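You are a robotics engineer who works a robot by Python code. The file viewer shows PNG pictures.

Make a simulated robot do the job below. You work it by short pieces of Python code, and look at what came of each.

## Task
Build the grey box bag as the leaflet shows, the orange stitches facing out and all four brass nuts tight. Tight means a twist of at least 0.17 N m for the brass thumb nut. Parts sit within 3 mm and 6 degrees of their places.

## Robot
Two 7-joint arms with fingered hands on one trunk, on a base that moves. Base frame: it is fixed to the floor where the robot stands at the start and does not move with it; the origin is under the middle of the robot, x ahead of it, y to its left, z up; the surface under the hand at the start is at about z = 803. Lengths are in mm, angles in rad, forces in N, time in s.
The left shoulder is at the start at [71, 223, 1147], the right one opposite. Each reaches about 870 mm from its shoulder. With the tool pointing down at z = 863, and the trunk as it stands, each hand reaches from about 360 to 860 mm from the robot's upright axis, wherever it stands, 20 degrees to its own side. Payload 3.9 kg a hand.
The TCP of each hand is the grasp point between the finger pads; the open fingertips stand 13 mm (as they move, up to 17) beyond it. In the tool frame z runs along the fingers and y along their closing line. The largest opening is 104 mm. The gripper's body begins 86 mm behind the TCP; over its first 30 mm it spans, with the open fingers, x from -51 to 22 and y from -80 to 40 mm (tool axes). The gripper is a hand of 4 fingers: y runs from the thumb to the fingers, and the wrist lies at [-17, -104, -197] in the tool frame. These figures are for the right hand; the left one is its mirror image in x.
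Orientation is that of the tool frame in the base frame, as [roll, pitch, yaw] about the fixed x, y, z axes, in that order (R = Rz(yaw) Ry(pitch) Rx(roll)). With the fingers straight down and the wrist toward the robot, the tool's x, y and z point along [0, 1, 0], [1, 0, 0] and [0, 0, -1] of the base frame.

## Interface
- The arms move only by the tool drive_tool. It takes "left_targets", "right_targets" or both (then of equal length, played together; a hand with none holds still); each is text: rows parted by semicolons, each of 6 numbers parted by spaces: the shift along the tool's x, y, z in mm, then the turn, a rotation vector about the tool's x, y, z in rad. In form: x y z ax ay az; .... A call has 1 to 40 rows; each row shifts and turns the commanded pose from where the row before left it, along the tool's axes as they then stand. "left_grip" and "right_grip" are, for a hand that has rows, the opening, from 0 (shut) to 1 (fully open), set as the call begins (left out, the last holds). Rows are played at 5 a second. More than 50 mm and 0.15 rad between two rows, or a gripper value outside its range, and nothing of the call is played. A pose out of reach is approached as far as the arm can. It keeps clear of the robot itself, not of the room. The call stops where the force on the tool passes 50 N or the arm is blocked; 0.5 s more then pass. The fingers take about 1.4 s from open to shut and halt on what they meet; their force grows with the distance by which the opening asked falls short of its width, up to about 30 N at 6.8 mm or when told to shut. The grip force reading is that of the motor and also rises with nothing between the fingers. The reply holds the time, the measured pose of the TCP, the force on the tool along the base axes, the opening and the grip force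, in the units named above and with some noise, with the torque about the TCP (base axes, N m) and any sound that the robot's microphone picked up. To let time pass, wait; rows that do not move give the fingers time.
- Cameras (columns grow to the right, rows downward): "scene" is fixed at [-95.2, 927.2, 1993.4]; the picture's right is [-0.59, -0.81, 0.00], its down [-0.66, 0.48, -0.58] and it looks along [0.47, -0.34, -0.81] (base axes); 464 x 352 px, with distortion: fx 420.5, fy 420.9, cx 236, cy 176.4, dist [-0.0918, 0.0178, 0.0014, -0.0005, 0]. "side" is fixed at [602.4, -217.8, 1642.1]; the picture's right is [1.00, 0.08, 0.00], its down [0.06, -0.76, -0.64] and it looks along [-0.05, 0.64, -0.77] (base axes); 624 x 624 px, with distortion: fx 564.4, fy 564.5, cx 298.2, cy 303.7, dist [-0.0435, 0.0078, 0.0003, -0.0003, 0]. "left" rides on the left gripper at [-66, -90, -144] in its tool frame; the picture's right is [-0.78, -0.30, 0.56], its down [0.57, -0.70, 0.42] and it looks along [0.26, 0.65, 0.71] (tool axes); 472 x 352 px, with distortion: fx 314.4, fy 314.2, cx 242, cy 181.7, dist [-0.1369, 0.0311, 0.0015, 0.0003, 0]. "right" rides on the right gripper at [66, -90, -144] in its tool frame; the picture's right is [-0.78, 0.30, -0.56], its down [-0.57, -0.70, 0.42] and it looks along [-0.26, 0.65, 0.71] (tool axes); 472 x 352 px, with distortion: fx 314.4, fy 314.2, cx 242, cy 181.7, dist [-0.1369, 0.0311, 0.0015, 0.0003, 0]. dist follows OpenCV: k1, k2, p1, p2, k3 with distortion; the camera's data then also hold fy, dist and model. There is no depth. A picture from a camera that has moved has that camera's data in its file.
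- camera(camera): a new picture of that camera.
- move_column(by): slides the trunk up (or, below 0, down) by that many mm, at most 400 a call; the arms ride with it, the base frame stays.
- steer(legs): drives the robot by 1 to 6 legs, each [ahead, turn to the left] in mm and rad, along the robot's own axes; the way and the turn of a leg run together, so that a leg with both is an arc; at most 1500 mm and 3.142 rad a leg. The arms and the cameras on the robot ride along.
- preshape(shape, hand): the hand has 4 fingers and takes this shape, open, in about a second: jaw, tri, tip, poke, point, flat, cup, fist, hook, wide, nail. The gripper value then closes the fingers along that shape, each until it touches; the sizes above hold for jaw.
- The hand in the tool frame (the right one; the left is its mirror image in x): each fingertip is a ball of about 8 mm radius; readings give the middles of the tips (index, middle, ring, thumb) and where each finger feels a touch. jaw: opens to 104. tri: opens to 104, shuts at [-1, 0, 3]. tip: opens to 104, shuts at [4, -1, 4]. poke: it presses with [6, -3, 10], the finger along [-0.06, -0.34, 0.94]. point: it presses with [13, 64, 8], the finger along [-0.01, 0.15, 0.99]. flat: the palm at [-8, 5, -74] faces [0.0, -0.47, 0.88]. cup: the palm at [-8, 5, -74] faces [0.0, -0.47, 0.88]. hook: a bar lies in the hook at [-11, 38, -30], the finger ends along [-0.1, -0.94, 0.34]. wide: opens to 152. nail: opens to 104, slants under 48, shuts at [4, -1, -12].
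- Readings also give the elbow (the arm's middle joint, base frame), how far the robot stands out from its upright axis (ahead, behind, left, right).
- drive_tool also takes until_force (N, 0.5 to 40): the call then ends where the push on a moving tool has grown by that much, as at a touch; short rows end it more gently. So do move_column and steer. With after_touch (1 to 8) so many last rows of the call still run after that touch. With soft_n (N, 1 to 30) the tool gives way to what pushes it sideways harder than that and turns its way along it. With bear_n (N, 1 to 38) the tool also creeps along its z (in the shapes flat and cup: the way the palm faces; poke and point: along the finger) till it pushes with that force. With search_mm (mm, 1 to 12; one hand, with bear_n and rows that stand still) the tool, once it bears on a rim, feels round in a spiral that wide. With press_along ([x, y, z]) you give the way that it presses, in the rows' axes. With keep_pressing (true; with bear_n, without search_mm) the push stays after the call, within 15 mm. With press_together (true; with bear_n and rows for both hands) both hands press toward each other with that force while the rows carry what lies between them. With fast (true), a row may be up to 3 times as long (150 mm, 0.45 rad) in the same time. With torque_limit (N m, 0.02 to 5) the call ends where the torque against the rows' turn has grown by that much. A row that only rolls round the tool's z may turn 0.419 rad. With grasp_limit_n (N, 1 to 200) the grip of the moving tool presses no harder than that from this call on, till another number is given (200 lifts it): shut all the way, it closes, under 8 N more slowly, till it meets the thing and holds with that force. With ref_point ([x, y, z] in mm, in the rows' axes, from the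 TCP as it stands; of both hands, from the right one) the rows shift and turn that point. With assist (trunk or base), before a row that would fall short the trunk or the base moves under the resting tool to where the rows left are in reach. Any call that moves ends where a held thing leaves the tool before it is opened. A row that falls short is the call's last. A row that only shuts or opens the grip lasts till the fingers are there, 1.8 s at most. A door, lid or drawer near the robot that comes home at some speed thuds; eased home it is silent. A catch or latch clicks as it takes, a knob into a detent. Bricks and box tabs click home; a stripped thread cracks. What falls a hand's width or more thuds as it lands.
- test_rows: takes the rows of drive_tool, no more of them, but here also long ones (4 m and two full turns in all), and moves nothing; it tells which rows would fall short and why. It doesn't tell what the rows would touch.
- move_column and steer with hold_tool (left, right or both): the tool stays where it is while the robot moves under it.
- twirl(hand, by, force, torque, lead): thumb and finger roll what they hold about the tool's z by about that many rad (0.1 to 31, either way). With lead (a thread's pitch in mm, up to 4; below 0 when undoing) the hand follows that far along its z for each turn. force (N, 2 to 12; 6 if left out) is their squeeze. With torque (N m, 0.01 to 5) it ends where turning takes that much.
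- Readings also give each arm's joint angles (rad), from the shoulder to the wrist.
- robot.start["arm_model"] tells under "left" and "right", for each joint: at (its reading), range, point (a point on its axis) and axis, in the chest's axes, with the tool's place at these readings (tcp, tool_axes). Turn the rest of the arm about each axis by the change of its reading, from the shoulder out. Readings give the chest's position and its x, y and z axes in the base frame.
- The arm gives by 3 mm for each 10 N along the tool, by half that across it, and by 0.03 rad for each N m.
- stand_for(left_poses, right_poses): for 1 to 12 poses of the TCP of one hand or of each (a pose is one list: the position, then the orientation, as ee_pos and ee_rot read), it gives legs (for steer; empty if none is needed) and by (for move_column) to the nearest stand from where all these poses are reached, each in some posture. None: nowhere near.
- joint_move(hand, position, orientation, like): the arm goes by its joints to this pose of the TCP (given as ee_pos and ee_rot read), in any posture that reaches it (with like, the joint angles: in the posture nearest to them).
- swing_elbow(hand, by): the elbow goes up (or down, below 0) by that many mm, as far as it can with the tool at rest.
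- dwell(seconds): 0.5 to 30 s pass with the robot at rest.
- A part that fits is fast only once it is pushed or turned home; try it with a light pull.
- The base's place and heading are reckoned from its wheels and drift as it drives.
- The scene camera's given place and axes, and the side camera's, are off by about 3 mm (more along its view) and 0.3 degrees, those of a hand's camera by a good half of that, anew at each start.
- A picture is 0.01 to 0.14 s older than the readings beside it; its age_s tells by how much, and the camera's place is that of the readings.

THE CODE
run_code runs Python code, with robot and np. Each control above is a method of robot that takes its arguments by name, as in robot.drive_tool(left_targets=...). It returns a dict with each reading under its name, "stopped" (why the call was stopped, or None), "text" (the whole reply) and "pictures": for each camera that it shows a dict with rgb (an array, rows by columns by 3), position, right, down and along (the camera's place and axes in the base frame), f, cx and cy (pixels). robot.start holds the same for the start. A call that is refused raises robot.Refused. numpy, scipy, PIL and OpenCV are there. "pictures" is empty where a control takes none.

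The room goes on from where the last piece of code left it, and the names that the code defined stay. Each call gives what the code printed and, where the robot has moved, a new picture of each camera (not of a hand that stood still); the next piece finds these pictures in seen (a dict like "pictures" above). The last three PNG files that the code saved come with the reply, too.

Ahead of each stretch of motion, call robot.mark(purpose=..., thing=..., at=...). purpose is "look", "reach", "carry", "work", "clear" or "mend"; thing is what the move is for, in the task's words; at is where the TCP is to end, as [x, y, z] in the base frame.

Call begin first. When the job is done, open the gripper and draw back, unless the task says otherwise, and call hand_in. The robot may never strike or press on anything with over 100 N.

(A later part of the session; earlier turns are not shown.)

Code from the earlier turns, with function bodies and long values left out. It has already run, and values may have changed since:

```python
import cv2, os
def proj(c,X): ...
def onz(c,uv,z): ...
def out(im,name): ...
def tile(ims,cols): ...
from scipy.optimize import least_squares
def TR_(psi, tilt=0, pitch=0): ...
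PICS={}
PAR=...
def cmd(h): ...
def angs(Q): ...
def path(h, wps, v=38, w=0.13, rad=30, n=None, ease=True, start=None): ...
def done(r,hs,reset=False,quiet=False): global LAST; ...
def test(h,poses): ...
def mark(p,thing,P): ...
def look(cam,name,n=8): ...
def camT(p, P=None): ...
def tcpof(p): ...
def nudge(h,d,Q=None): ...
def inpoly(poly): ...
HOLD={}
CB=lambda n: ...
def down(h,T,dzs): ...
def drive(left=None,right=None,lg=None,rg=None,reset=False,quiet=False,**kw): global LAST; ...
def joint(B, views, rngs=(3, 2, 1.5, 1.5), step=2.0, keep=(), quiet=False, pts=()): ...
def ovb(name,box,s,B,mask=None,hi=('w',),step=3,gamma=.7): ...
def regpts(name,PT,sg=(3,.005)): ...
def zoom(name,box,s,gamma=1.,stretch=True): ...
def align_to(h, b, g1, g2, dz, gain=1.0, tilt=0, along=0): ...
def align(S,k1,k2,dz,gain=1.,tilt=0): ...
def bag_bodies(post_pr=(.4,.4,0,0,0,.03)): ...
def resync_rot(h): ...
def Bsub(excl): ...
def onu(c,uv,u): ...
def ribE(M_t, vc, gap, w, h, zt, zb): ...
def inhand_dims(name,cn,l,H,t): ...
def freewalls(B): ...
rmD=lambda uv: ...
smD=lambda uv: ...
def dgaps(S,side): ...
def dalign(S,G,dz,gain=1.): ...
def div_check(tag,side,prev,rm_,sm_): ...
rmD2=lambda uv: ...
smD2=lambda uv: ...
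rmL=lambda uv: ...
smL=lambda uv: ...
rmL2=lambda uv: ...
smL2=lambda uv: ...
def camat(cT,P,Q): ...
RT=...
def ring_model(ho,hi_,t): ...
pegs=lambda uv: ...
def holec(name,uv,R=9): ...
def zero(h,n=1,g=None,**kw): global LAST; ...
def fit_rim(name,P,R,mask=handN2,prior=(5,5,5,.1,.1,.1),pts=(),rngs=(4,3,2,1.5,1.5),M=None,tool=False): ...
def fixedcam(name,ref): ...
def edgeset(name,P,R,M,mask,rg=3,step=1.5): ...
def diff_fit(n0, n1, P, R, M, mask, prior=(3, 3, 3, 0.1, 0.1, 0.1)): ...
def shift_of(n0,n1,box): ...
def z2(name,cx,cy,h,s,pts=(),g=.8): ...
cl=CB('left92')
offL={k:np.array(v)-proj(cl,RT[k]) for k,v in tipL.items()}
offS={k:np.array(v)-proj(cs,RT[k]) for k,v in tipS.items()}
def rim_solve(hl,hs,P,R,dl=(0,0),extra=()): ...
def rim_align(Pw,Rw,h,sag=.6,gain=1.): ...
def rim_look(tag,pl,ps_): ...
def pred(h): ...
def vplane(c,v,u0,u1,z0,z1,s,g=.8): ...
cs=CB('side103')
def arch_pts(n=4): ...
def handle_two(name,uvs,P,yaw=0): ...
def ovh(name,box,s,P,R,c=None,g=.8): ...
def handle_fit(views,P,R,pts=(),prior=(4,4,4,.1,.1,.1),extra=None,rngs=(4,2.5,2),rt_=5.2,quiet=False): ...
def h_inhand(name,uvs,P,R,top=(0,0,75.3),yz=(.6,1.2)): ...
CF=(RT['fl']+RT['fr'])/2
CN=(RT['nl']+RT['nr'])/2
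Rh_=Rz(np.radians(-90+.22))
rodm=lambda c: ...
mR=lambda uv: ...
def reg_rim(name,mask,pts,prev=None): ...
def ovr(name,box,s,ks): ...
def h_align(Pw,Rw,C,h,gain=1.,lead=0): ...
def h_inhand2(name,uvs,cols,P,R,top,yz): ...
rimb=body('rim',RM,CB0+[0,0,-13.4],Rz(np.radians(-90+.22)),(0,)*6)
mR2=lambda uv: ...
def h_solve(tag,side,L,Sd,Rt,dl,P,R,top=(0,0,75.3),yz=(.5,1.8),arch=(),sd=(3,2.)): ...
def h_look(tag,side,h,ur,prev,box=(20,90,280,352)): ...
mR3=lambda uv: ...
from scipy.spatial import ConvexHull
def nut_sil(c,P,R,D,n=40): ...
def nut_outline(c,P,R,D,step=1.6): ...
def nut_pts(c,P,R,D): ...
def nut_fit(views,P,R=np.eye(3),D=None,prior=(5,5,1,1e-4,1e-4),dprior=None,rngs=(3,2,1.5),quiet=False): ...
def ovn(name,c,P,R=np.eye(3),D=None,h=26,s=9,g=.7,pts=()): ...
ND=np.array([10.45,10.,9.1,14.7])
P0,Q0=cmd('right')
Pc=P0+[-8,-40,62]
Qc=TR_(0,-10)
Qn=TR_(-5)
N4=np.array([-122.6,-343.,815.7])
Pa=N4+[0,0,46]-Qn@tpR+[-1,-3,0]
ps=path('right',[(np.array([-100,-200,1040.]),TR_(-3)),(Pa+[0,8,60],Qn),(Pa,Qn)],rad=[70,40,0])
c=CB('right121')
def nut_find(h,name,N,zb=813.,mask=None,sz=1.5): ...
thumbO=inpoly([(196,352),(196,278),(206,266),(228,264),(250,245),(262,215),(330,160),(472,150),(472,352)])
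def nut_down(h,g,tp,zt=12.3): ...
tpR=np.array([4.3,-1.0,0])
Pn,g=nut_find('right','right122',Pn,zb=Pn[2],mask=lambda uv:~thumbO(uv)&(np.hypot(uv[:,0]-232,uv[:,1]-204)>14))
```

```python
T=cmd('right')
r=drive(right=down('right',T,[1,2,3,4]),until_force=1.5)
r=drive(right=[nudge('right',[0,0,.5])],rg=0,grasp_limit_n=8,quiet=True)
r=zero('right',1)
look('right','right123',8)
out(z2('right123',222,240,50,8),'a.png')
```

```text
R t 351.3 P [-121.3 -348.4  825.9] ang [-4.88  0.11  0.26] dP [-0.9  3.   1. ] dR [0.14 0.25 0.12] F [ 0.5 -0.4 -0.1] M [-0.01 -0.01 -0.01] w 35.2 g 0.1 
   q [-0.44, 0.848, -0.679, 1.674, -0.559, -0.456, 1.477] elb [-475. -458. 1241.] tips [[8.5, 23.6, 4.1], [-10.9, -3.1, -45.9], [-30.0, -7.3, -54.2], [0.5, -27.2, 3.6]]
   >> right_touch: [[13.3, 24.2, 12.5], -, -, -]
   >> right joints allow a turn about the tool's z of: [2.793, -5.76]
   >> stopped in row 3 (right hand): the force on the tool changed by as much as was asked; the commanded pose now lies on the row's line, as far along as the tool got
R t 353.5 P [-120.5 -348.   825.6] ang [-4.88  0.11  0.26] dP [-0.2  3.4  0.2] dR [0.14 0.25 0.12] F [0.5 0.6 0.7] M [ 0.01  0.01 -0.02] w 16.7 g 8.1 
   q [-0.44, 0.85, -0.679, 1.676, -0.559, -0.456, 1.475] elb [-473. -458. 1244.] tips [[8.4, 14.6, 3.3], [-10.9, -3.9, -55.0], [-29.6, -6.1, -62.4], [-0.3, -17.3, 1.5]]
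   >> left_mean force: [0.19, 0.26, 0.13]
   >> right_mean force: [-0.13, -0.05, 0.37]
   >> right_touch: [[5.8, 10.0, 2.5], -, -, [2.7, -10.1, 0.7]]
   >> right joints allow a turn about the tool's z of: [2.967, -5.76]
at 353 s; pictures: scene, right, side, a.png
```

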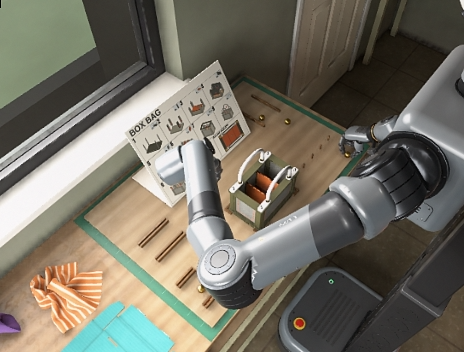

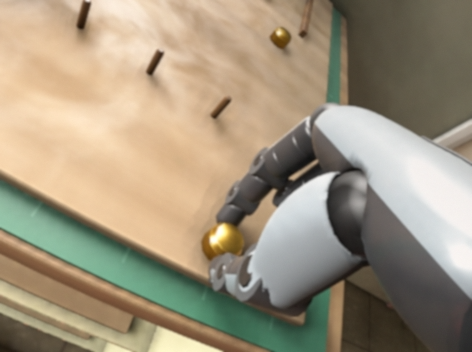

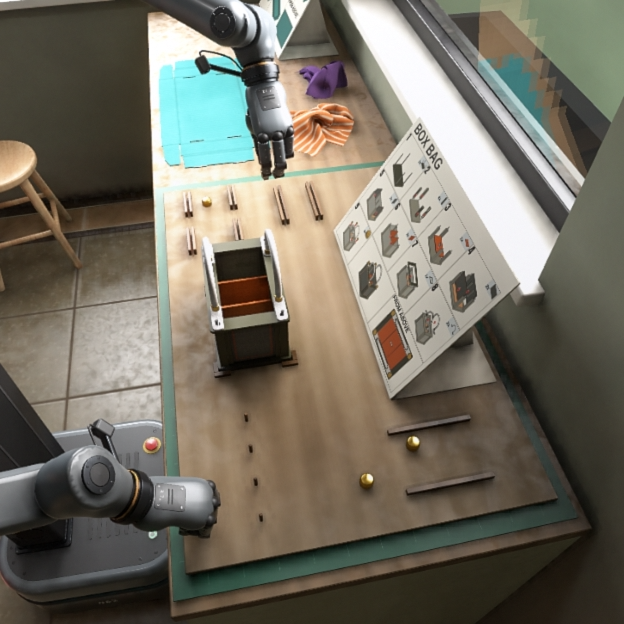

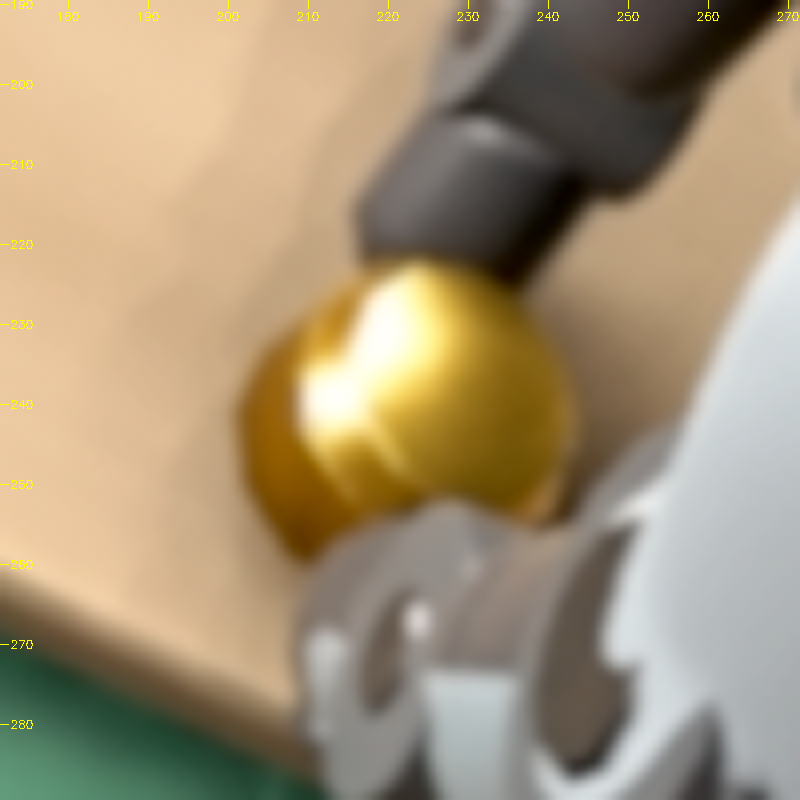

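```python
thumbC=inpoly([(206,352),(206,262),(214,251),(228,249),(240,252),(250,240),(262,215),(330,160),(472,150),(472,352)])
idxC=inpoly([(212,224),(214,208),(240,180),(262,200),(240,228),(232,225),(222,224)])
def nut_inhand(name,P,R=None,mask=None,prior=(1,1,.3,.02,.02),D=None):
    R=np.diag([1.,-1,-1]) if R is None else R
    return nut_fit([(camT(PICS[name]),mask or (lambda uv:~thumbC(uv)&~idxC(uv)),1)],np.array(P,float),R,D=D,prior=prior,rngs=(2.5,2,1.5))[:2]
Pi,Ri=nut_inhand('right123',(4.25,0,12.4))
HOLD['right']=(np.array([4.25,0,12.4]),np.diag([1.,-1,-1]))
def nut_target(h,k,psi,hz,bias):
    Q=TR_(psi);return RT[k]+[0,0,hz]-Q@HOLD[h][0]+bias,Q
T=nut_target('right','nr',-10,14,[0.4,-1,-1]);print(T[0])
P0,Q0=cmd('right')
ps=path('right',[(P0+[0,0,45],Q0),(np.array([-85,-200,990.]),TR_(-8)),(T[0]+[0,-8,14],T[1]),T],v=34,rad=[20,50,12,0]);print(len(ps));test('right',ps)
mark('carry','brass nut 1',T[0])
r=drive(right=ps)
for cam in('right','side','left'):look(cam,cam+'124',12)
out(zoom('right124',(60,60,400,352),4.5,.9),'a.png');out(tile([zoom('left124',(280,0,400,100),7,.8),zoom('side124',(170,270,260,360),7.8,.8)],2),'b.png')
```

```text
nut [ 4.87 -1.59 12.48] tilt [-0.45 -0.45] D [10.45 10.    9.1  14.7 ] med [np.float64(0.26)] sd [0.19 0.28 0.29 1.11 1.05]
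[-54.04 -91.9  970.1 ]
13
every row is in reach
right fingertips at the last pose, as now bent (base frame): [[432.0, 328.0, 966.0], [417.0, 307.0, 1025.0], [416.0, 288.0, 1033.0], [402.0, 317.0, 968.0]]
R t 356.7 P [-54.4 -89.3 970.9] ang [-9.87 -0.17 -0.15] dP [-0.3  2.6  0.8] dR [-0.19 -0.12  0.13] F [-0.8  0.3 -0.3] M [-0.    0.02 -0.01] w 16.6 g 7.7 
   q [-0.059, 0.429, -1.049, 1.986, -0.461, -1.377, 1.286] elb [-380. -356. 1158.] tips [[8.4, 14.6, 3.3], [-10.6, -2.7, -56.6], [-30.1, -4.9, -64.1], [-0.3, -17.3, 1.5]]
   >> right_touch: [[5.4, 10.5, 3.1], -, -, [2.4, -11.2, 1.0]]
   >> right joints allow a turn about the tool's z of: [1.047, -5.934]
at 357 s; pictures: scene, right, side, a.png, b.png
```

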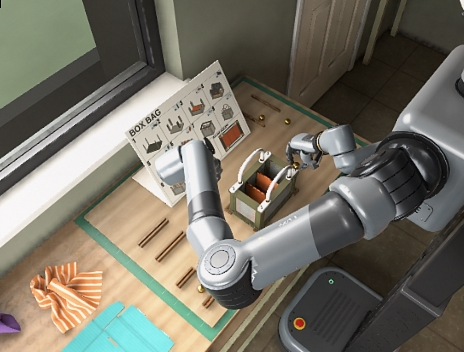

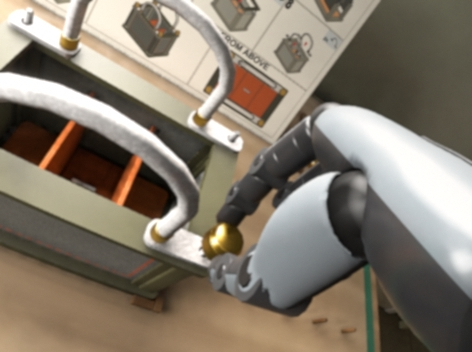

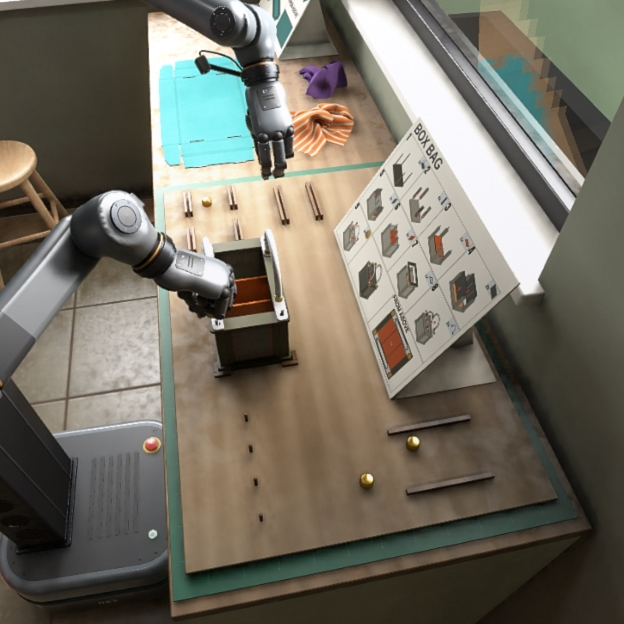

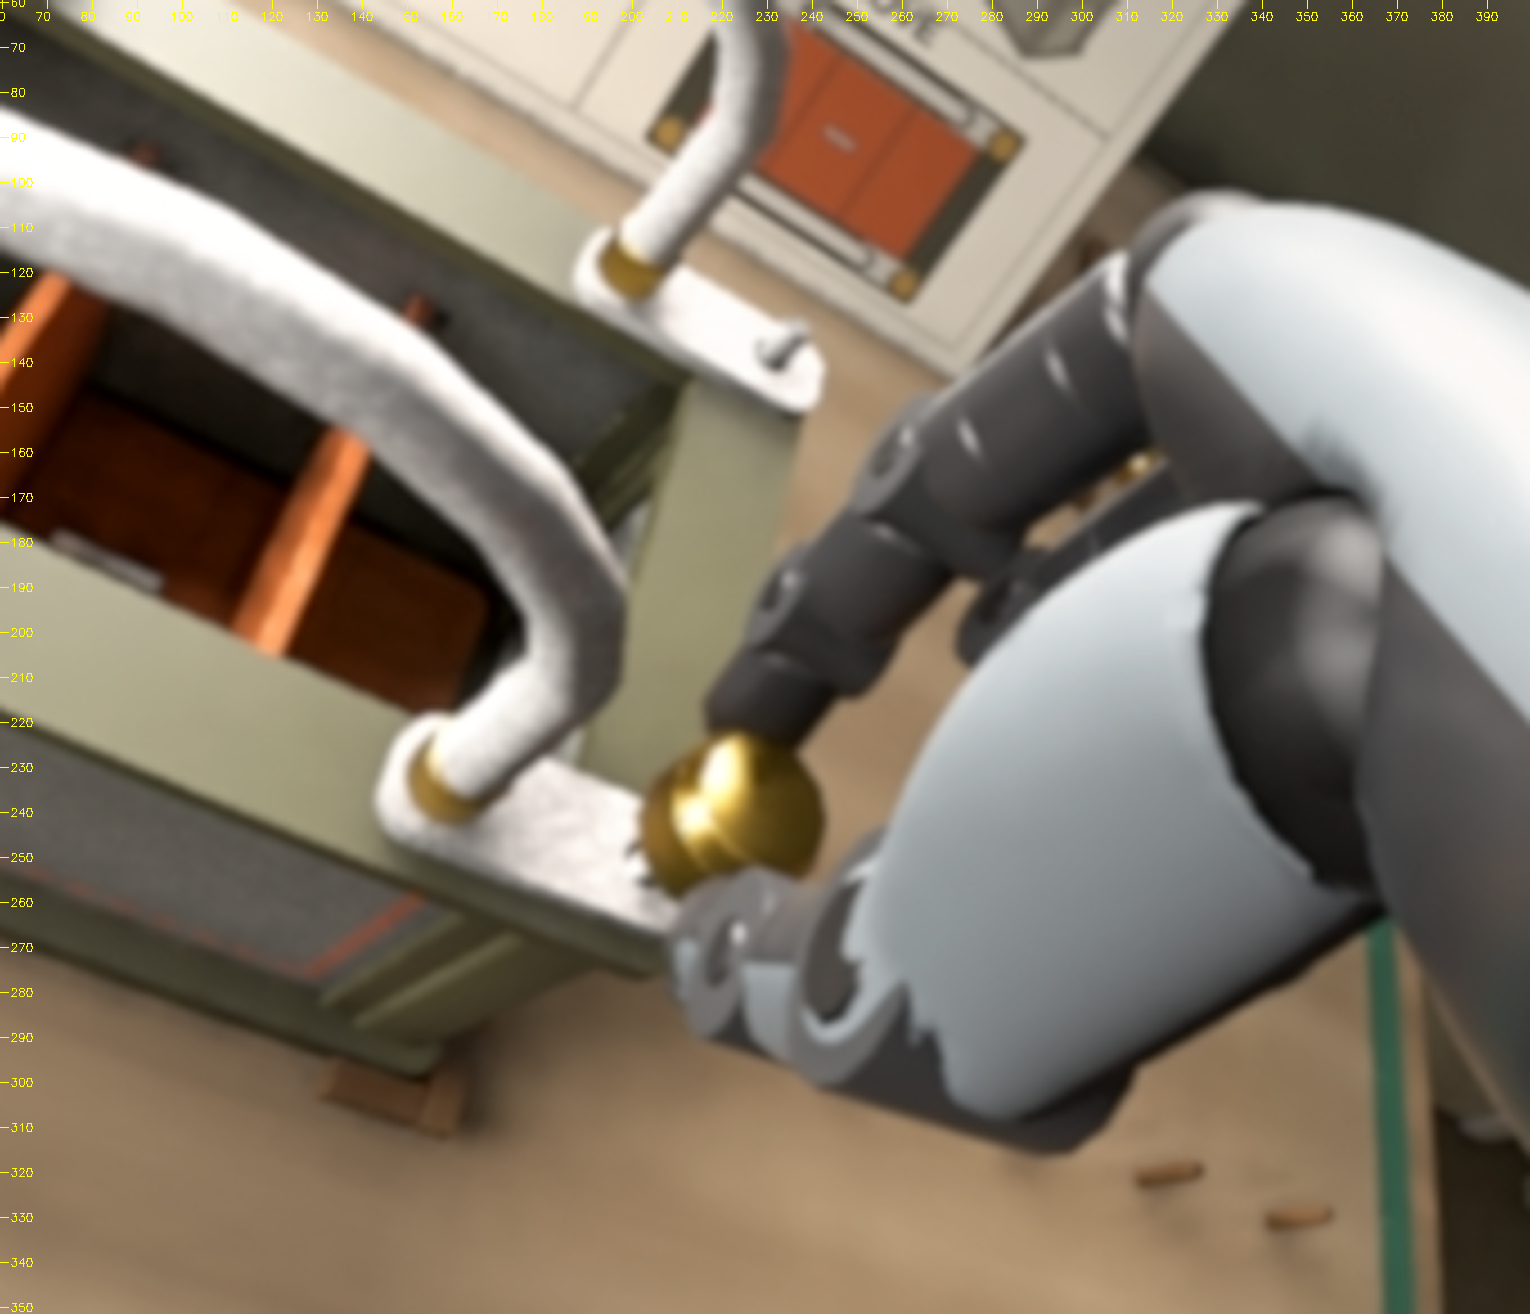

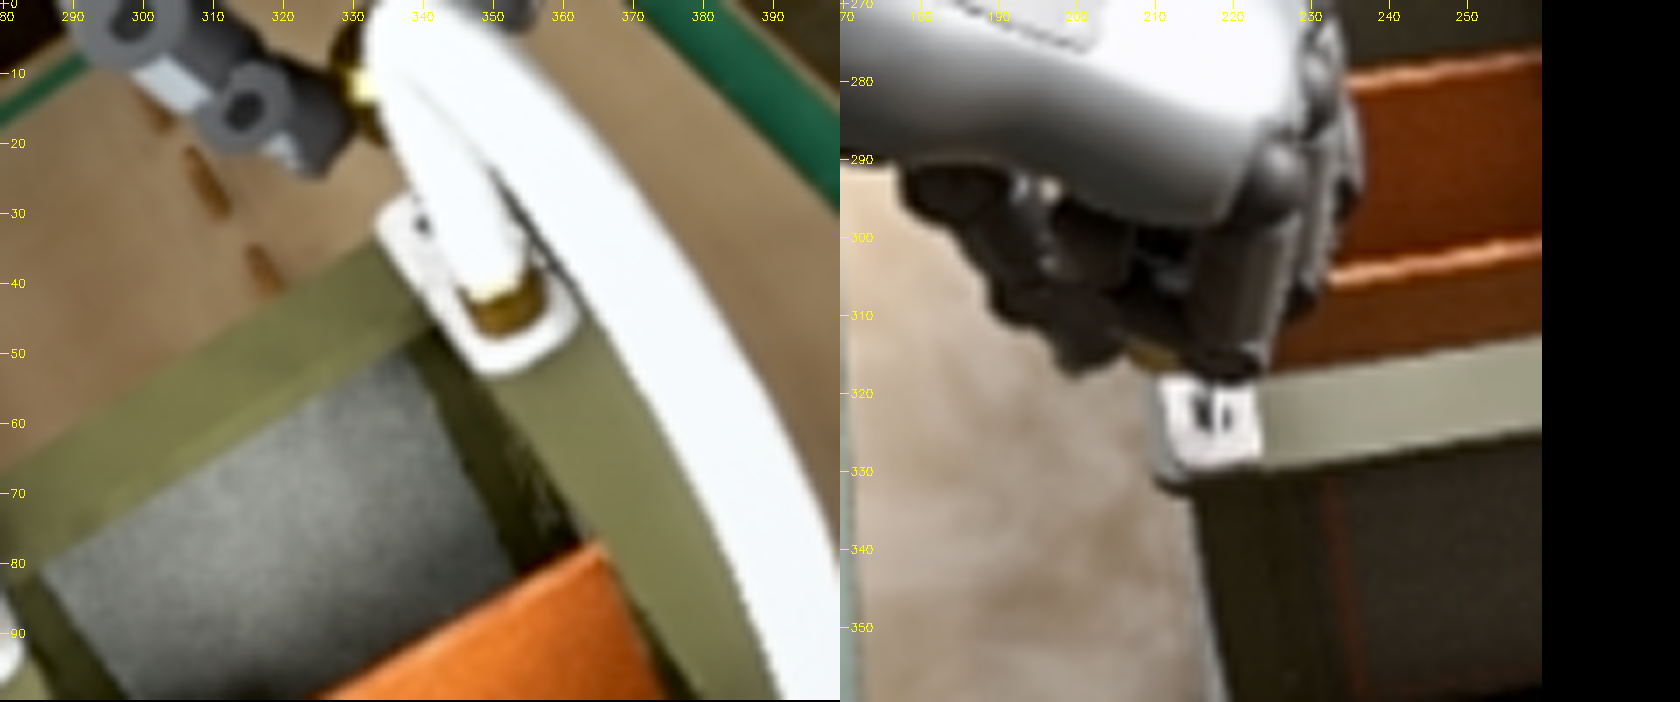

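```python
FT=944.7-9.8
def handle_mask(c,pad=2.5):
    H,W=c['rgb'].shape[:2];m=np.zeros((H,W),np.uint8)
    for C in(CF,CN):
        P=np.r_[C[:2],FT];X=arch_pts(10)@Rh_.T+P;u=proj(c,X);d=(X-c['position'])@c['along']
        for p,dd in zip(u,d):
            if dd>30 and abs(p).max()<2000:cv2.circle(m,(int(p[0]),int(p[1])),int(7.5*c['f']/dd+pad),1,-1)
        for s in(-1,1):
            X=np.array([(s*x,y,z) for x in(46,100) for y in(-11,11) for z in(-3.5,0)])@Rh_.T+P
            if ((X-c['position'])@c['along']).min()>30:
                u=proj(c,X)
                if abs(u).max()<2000:cv2.fillConvexPoly(m,cv2.convexHull(u.round().astype(np.int32)),1)
    m=cv2.dilate(m,np.ones((3,3),np.uint8))
    return lambda uv:m[np.clip(uv[:,1].round().astype(int),0,H-1),np.clip(uv[:,0].round().astype(int),0,W-1)]>0
handNut=inpoly([(204,352),(204,262),(197,245),(206,224),(214,212),(228,182),(255,152),(305,112),(330,98),(472,130),(472,352)])
def ovrod(name,box,s,ks=('nl','fl','nr','fr'),c=None,g=.9):
    c=c or CB(name);im=ovb(name,box,s,[rimb],hi=('rim',),gamma=g);a=np.linspace(0,2*np.pi,20,endpoint=False)
    for k in ks:
        for z,rr,col in((0,2.4,(255,0,0)),(-9.8,3.55,(0,160,255))):
            for p in (proj(c,RT[k]+np.c_[rr*np.cos(a),rr*np.sin(a),0*a+z])-box[:2]+.5)*s-.5:
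                if abs(p).max()<5000:cv2.circle(im,(int(round(p[0])),int(round(p[1]))),1,col,-1)
    for C in(CF,CN):
        for sx in(-56,56):
            X=np.r_[C[:2],FT]+Rh_@[sx,0,0]
            for p in (proj(c,X+np.c_[6.6*np.cos(a),6.6*np.sin(a),0*a])-box[:2]+.5)*s-.5:
                if abs(p).max()<5000:cv2.circle(im,(int(round(p[0])),int(round(p[1]))),1,(0,200,0),-1)
    return im
PAR['n:right124']=np.zeros(6)
def reg_bag(name,hand,pts=(),rngs=(4,3,2,1.5)):
    if pts:regpts(name,[(np.array(X,float),np.array(uv)) for X,uv in pts],(3,.003))
    hm=handle_mask(CB(name));ls=lambda X:(np.array(X,float)-rimb['P'])@rimb['R']
    return joint([rimb],[(name,lambda uv:~hm(uv)&~hand(uv),.6,(3,.003))],keep=('rim',),rngs=rngs,pts=[(name,'rim',ls(X),np.array(uv),3) for X,uv in pts])
S=reg_bag('right124',handNut)
out(ovrod('right124',(0,0,260,290),6),'a.png')
```

```text
right124 [ 1.65 -1.03 -0.97 -0.06  0.04  0.02] med 0.43 [('rim', 373, 0.43)]
at 357 s; pictures: a.png
```

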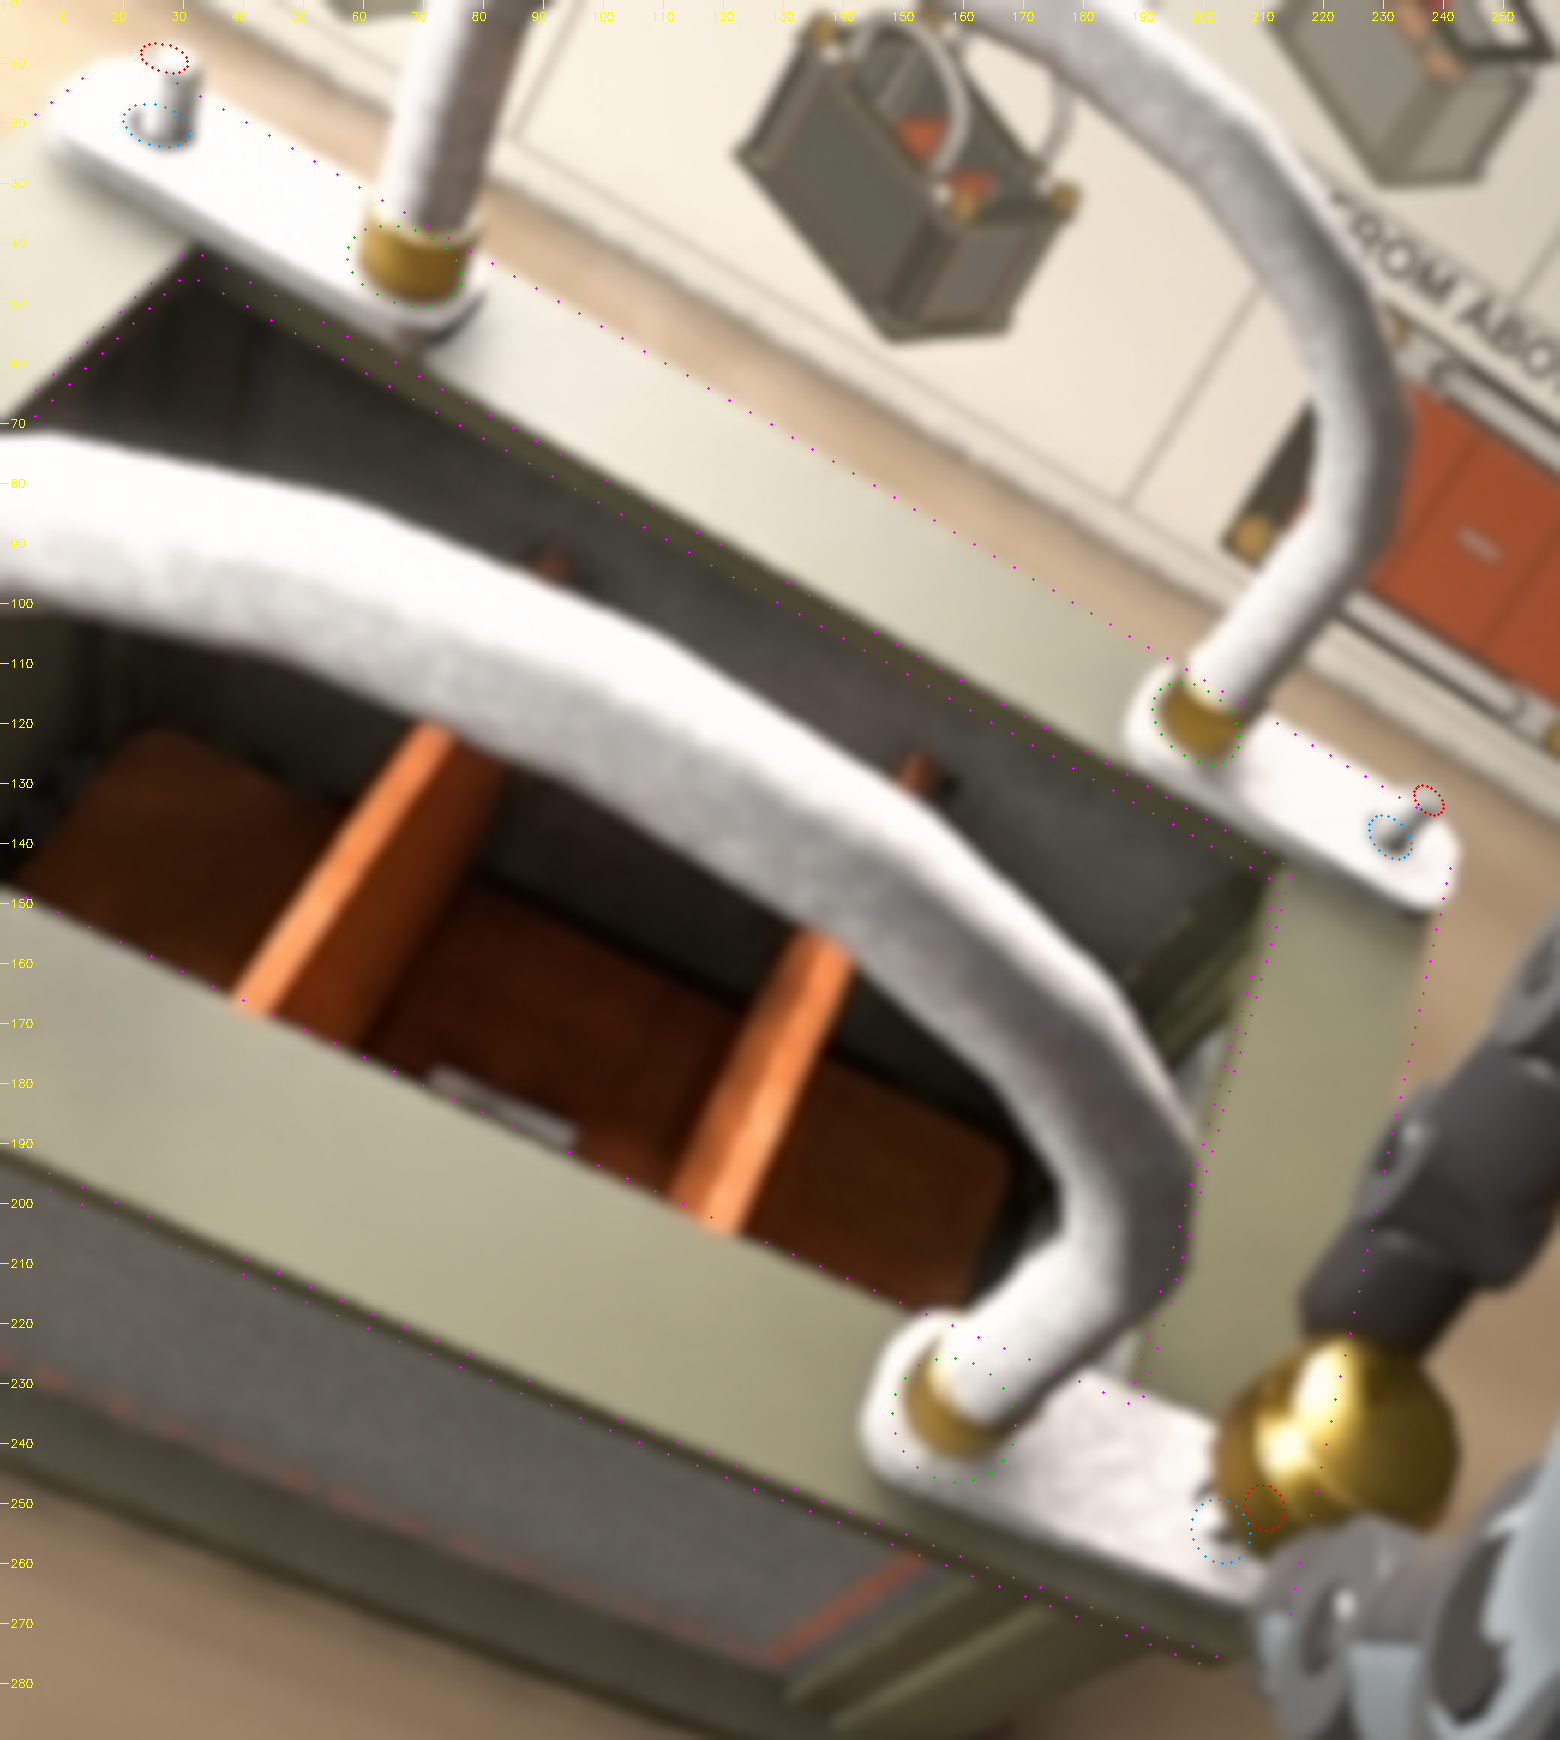

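```python
Pi,Ri=nut_inhand('right124',Pi,prior=(1,1,.3,.01,.01))
Pt,Qt=tcpof(PICS['right124']);Pn=Pt+Qt@Pi;print('nut base - rod tip',Pn-RT['nr'],'tcp',Pt,'tool tilt',angs(Qt))
dl=np.mean([shift_of('left99','left124',b)[0] for b in((330,215,375,255),(425,170,462,212))],0);print(dl)
def shifted(c,name,d):
    c=dict(c);c['cx']=c['cx']+d[0];c['cy']=c['cy']+d[1];c['rgb']=PICS[name]['rgb'];c['rgbf']=PICS[name]['rgbf'];return c
c1=shifted(cs,'side124',offS['nr']);c2=shifted(cl,'left124',offL['nr']+dl)
out(tile([ovn('side124',c1,Pn,h=14,s=20,g=.5),ovn('left124',c2,Pn,h=20,s=14,g=.6),ovn('right124',CB('right124'),Pn,h=28,s=10)],3),'a.png')
print(shift_of('side104','side124',(225,330,300,380)),shift_of('side121','side124',(272,295,292,322)),shift_of('side103','side124',(225,330,300,380)))
```

```text
nut [ 4.9  -1.58 12.57] tilt [-0.06  0.02] D [10.45 10.    9.1  14.7 ] med [np.float64(0.39)] sd [0.19 0.28 0.29 0.57 0.55]
nut base - rod tip [-0.98  2.06 11.73] tcp [-53.96 -89.71 969.01] tool tilt [-9.78 -0.17 -0.05]
[-0.09 -0.12]
(array([0.  , 0.03], dtype=float32), 0.9828683047584054) (array([0.02, 0.03], dtype=float32), 0.9993925460431743) (array([0.01, 0.04], dtype=float32), 0.9834489077607875)
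at 357 s; pictures: a.png
```

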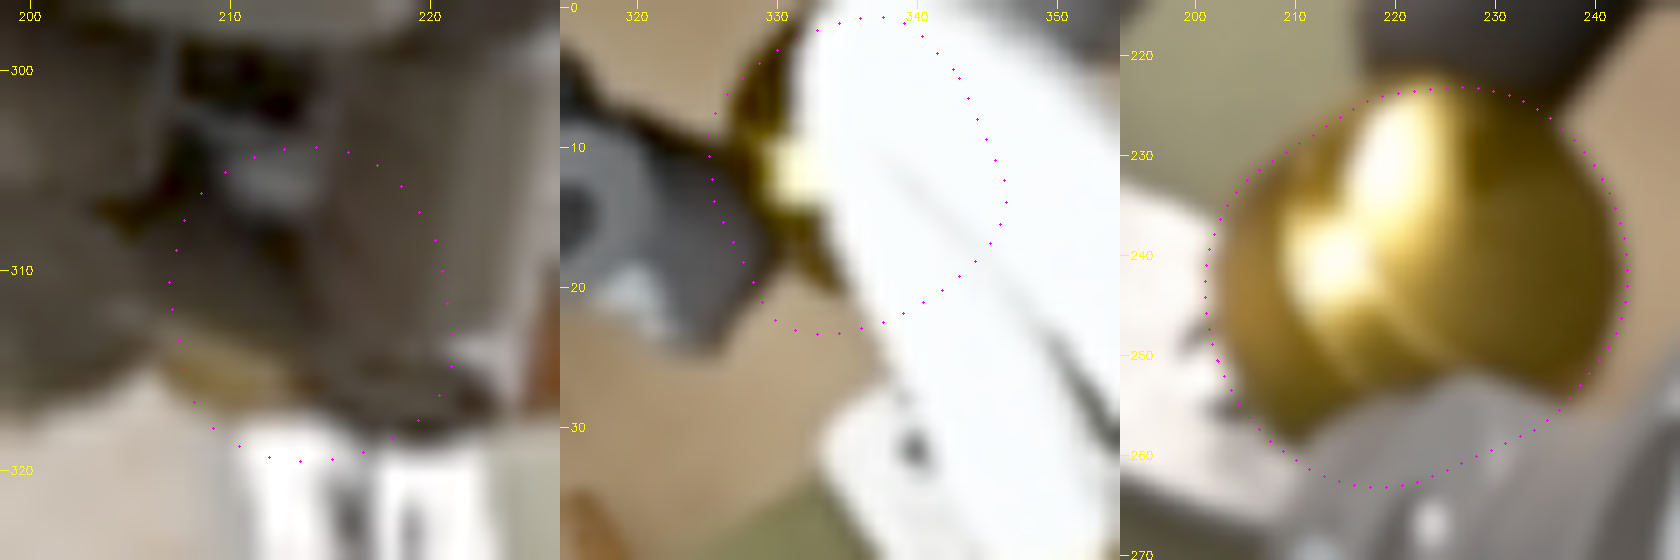

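```python
def sdist(c,P,q,D=None):
    u=nut_pts(c,P,np.eye(3),ND if D is None else D);eq=ConvexHull(u).equations;return (np.array(q,float)@eq[:,:2].T+eq[:,2]).max(1)
def nut_tri(obs,P,sp=(10,10,10),D=None):
    s=least_squares(lambda x:np.concatenate([sdist(c,P+x,q,D)*w for c,q,w in obs]+[x/np.array(sp,float)]),np.zeros(3),diff_step=None,x_scale=1.)
    print('res',s.fun[:-3].round(1),'sd',np.sqrt(np.diag(np.linalg.inv(s.jac.T@s.jac))));return P+s.x
out(tile([zoom('side124',(200,305,224,325),30,.45),zoom('left124',(320,0,344,24),25,.55)],2),'a.png')
Pq=nut_tri([(c1,[(206.6,315),(208.3,316.4),(211,317.0),(213.5,317.2)],2.5),(c2,[(326.7,7),(328.6,3),(331,18.4),(334,20.4)],2.5)],Pn+[0,0,4]);print(Pq-RT['nr'])
```

```text
res [-0.3 -0.1 -0.4  0.6  0.3 -0.3 -0.4 -0.2] sd [0.26 0.37 0.33]
[-3.82  4.6  15.3 ]
at 357 s; pictures: a.png
```

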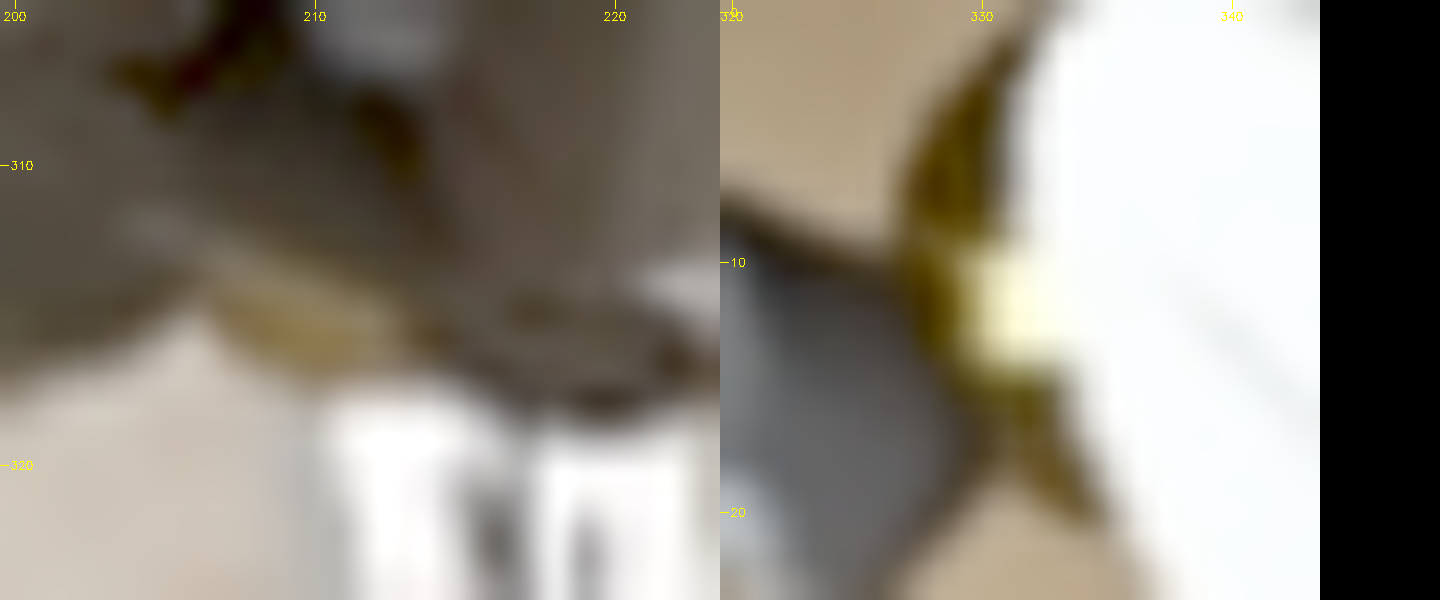

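```python
T=nudge('right',[3.8,-4.4,-11.3])
r=drive(right=path('right',[T],n=3,ease=False),until_force=2)
for cam in('right','side','left'):look(cam,cam+'125',16)
dl=np.mean([shift_of('left99','left125',b)[0] for b in((330,215,375,255),(425,170,462,212))],0);print(dl)
c1=shifted(cs,'side125',offS['nr']);c2=shifted(cl,'left125',offL['nr']+dl);Pn=RT['nr']+[0,0,4]
out(tile([ovn('side125',c1,Pn,h=12,s=28,g=.45),ovn('left125',c2,Pn,h=16,s=21,g=.55)],2),'a.png')
PAR['n:right125']=np.array([-1.7,1.2,2.6,0,0,0]);out(ovrod('right125',(0,0,260,290),6),'b.png')
```

```text
R t 357.7 P [-50.3 -92.5 959.4] ang [-10.21  -0.17  -0.09] dP [-0.   3.9  0.6] dR [-0.19 -0.06 -0.21] F [ 0.8 -0.5  0. ] M [ 0.02 -0.01 -0.01] w 17.1 g 7.5 
   q [-0.058, 0.428, -1.038, 1.95, -0.457, -1.347, 1.3] elb [-376. -353. 1157.] tips [[8.4, 14.6, 3.3], [-10.6, -2.7, -56.6], [-30.1, -4.9, -64.1], [0.6, -17.0, 3.6]]
   >> right_touch: [[6.1, 8.8, 3.0], -, -, [1.9, -11.6, 0.6]]
   >> right joints allow a turn about the tool's z of: [1.047, -5.934]
[-0.07 -0.09]
at 358 s; pictures: scene, right, side, a.png, b.png
```

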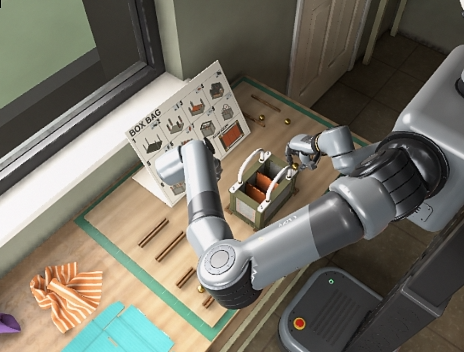

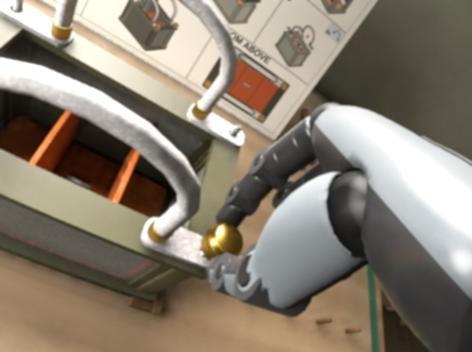

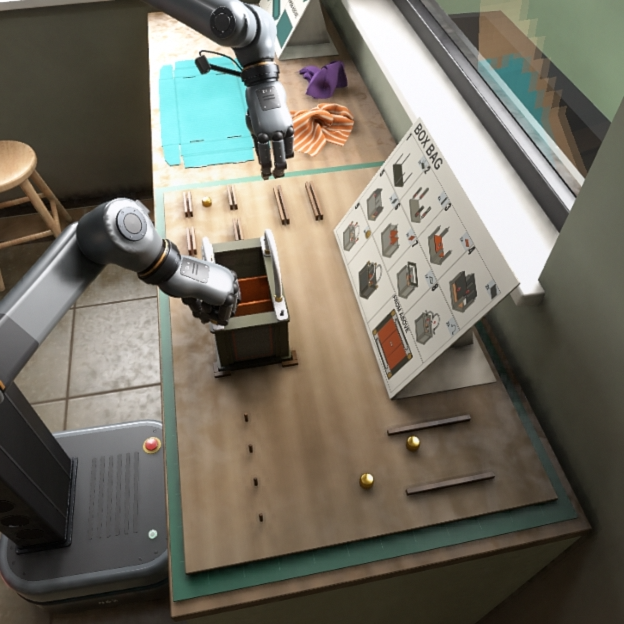

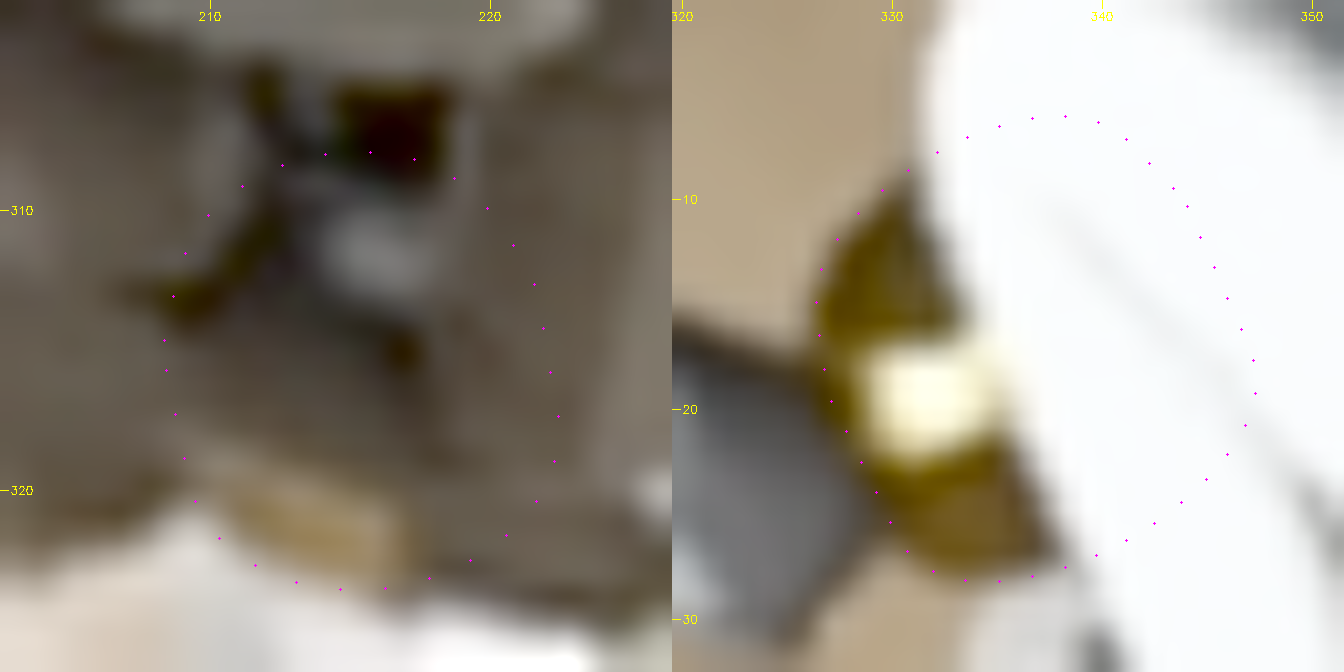

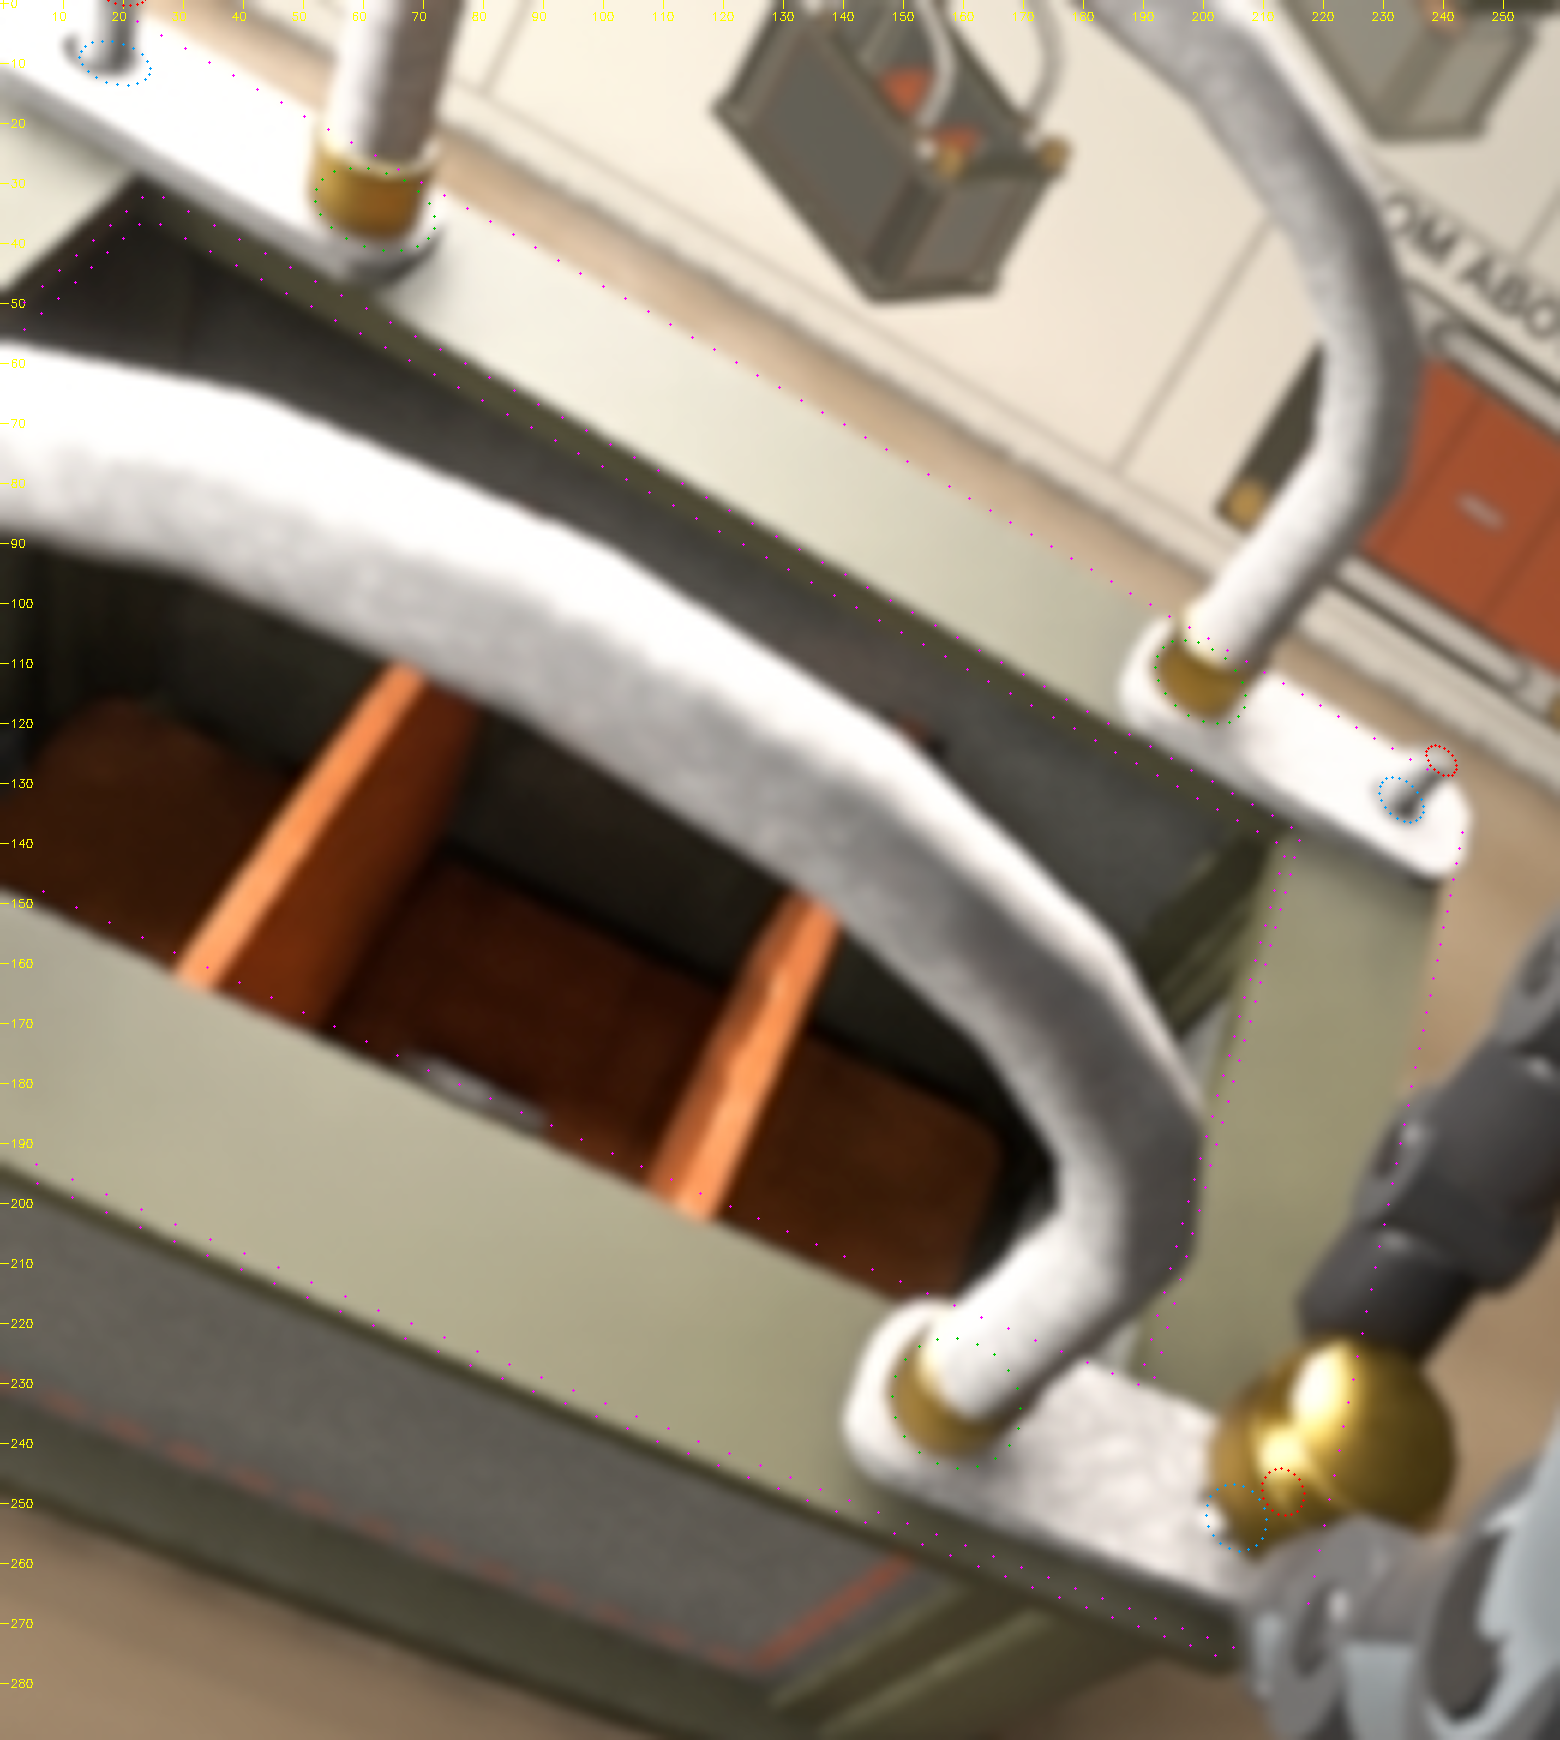

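```python
T=cmd('right');mark('carry','brass nut',T[0]-[0,0,6])
r=drive(right=down('right',T,[1.5,3,4,5,6,7,8]),until_force=2)
cR=look('right','right126');look('side','side126');look('left','left126')
```

```text
R t 359.4 P [-51.1 -92.  949.9] ang [-10.21  -0.17   0.03] dP [-0.8  4.3 -0.9] dR [-0.16  0.06 -0.21] F [-0.2 -0.1 -1.9] M [-0.   -0.04 -0.01] w 17.0 g 8.2 
   q [-0.059, 0.426, -1.04, 1.922, -0.463, -1.323, 1.314] elb [-378. -356. 1157.] tips [[7.1, 12.6, 4.6], [-10.6, -2.7, -56.6], [-30.1, -4.9, -64.1], [-0.1, -18.5, 3.0]]
   >> right_touch: [[6.4, 9.6, 2.8], -, -, [2.2, -11.7, 0.5]]
   >> right joints allow a turn about the tool's z of: [1.047, -5.934]
at 359 s; pictures: scene, right, side
```

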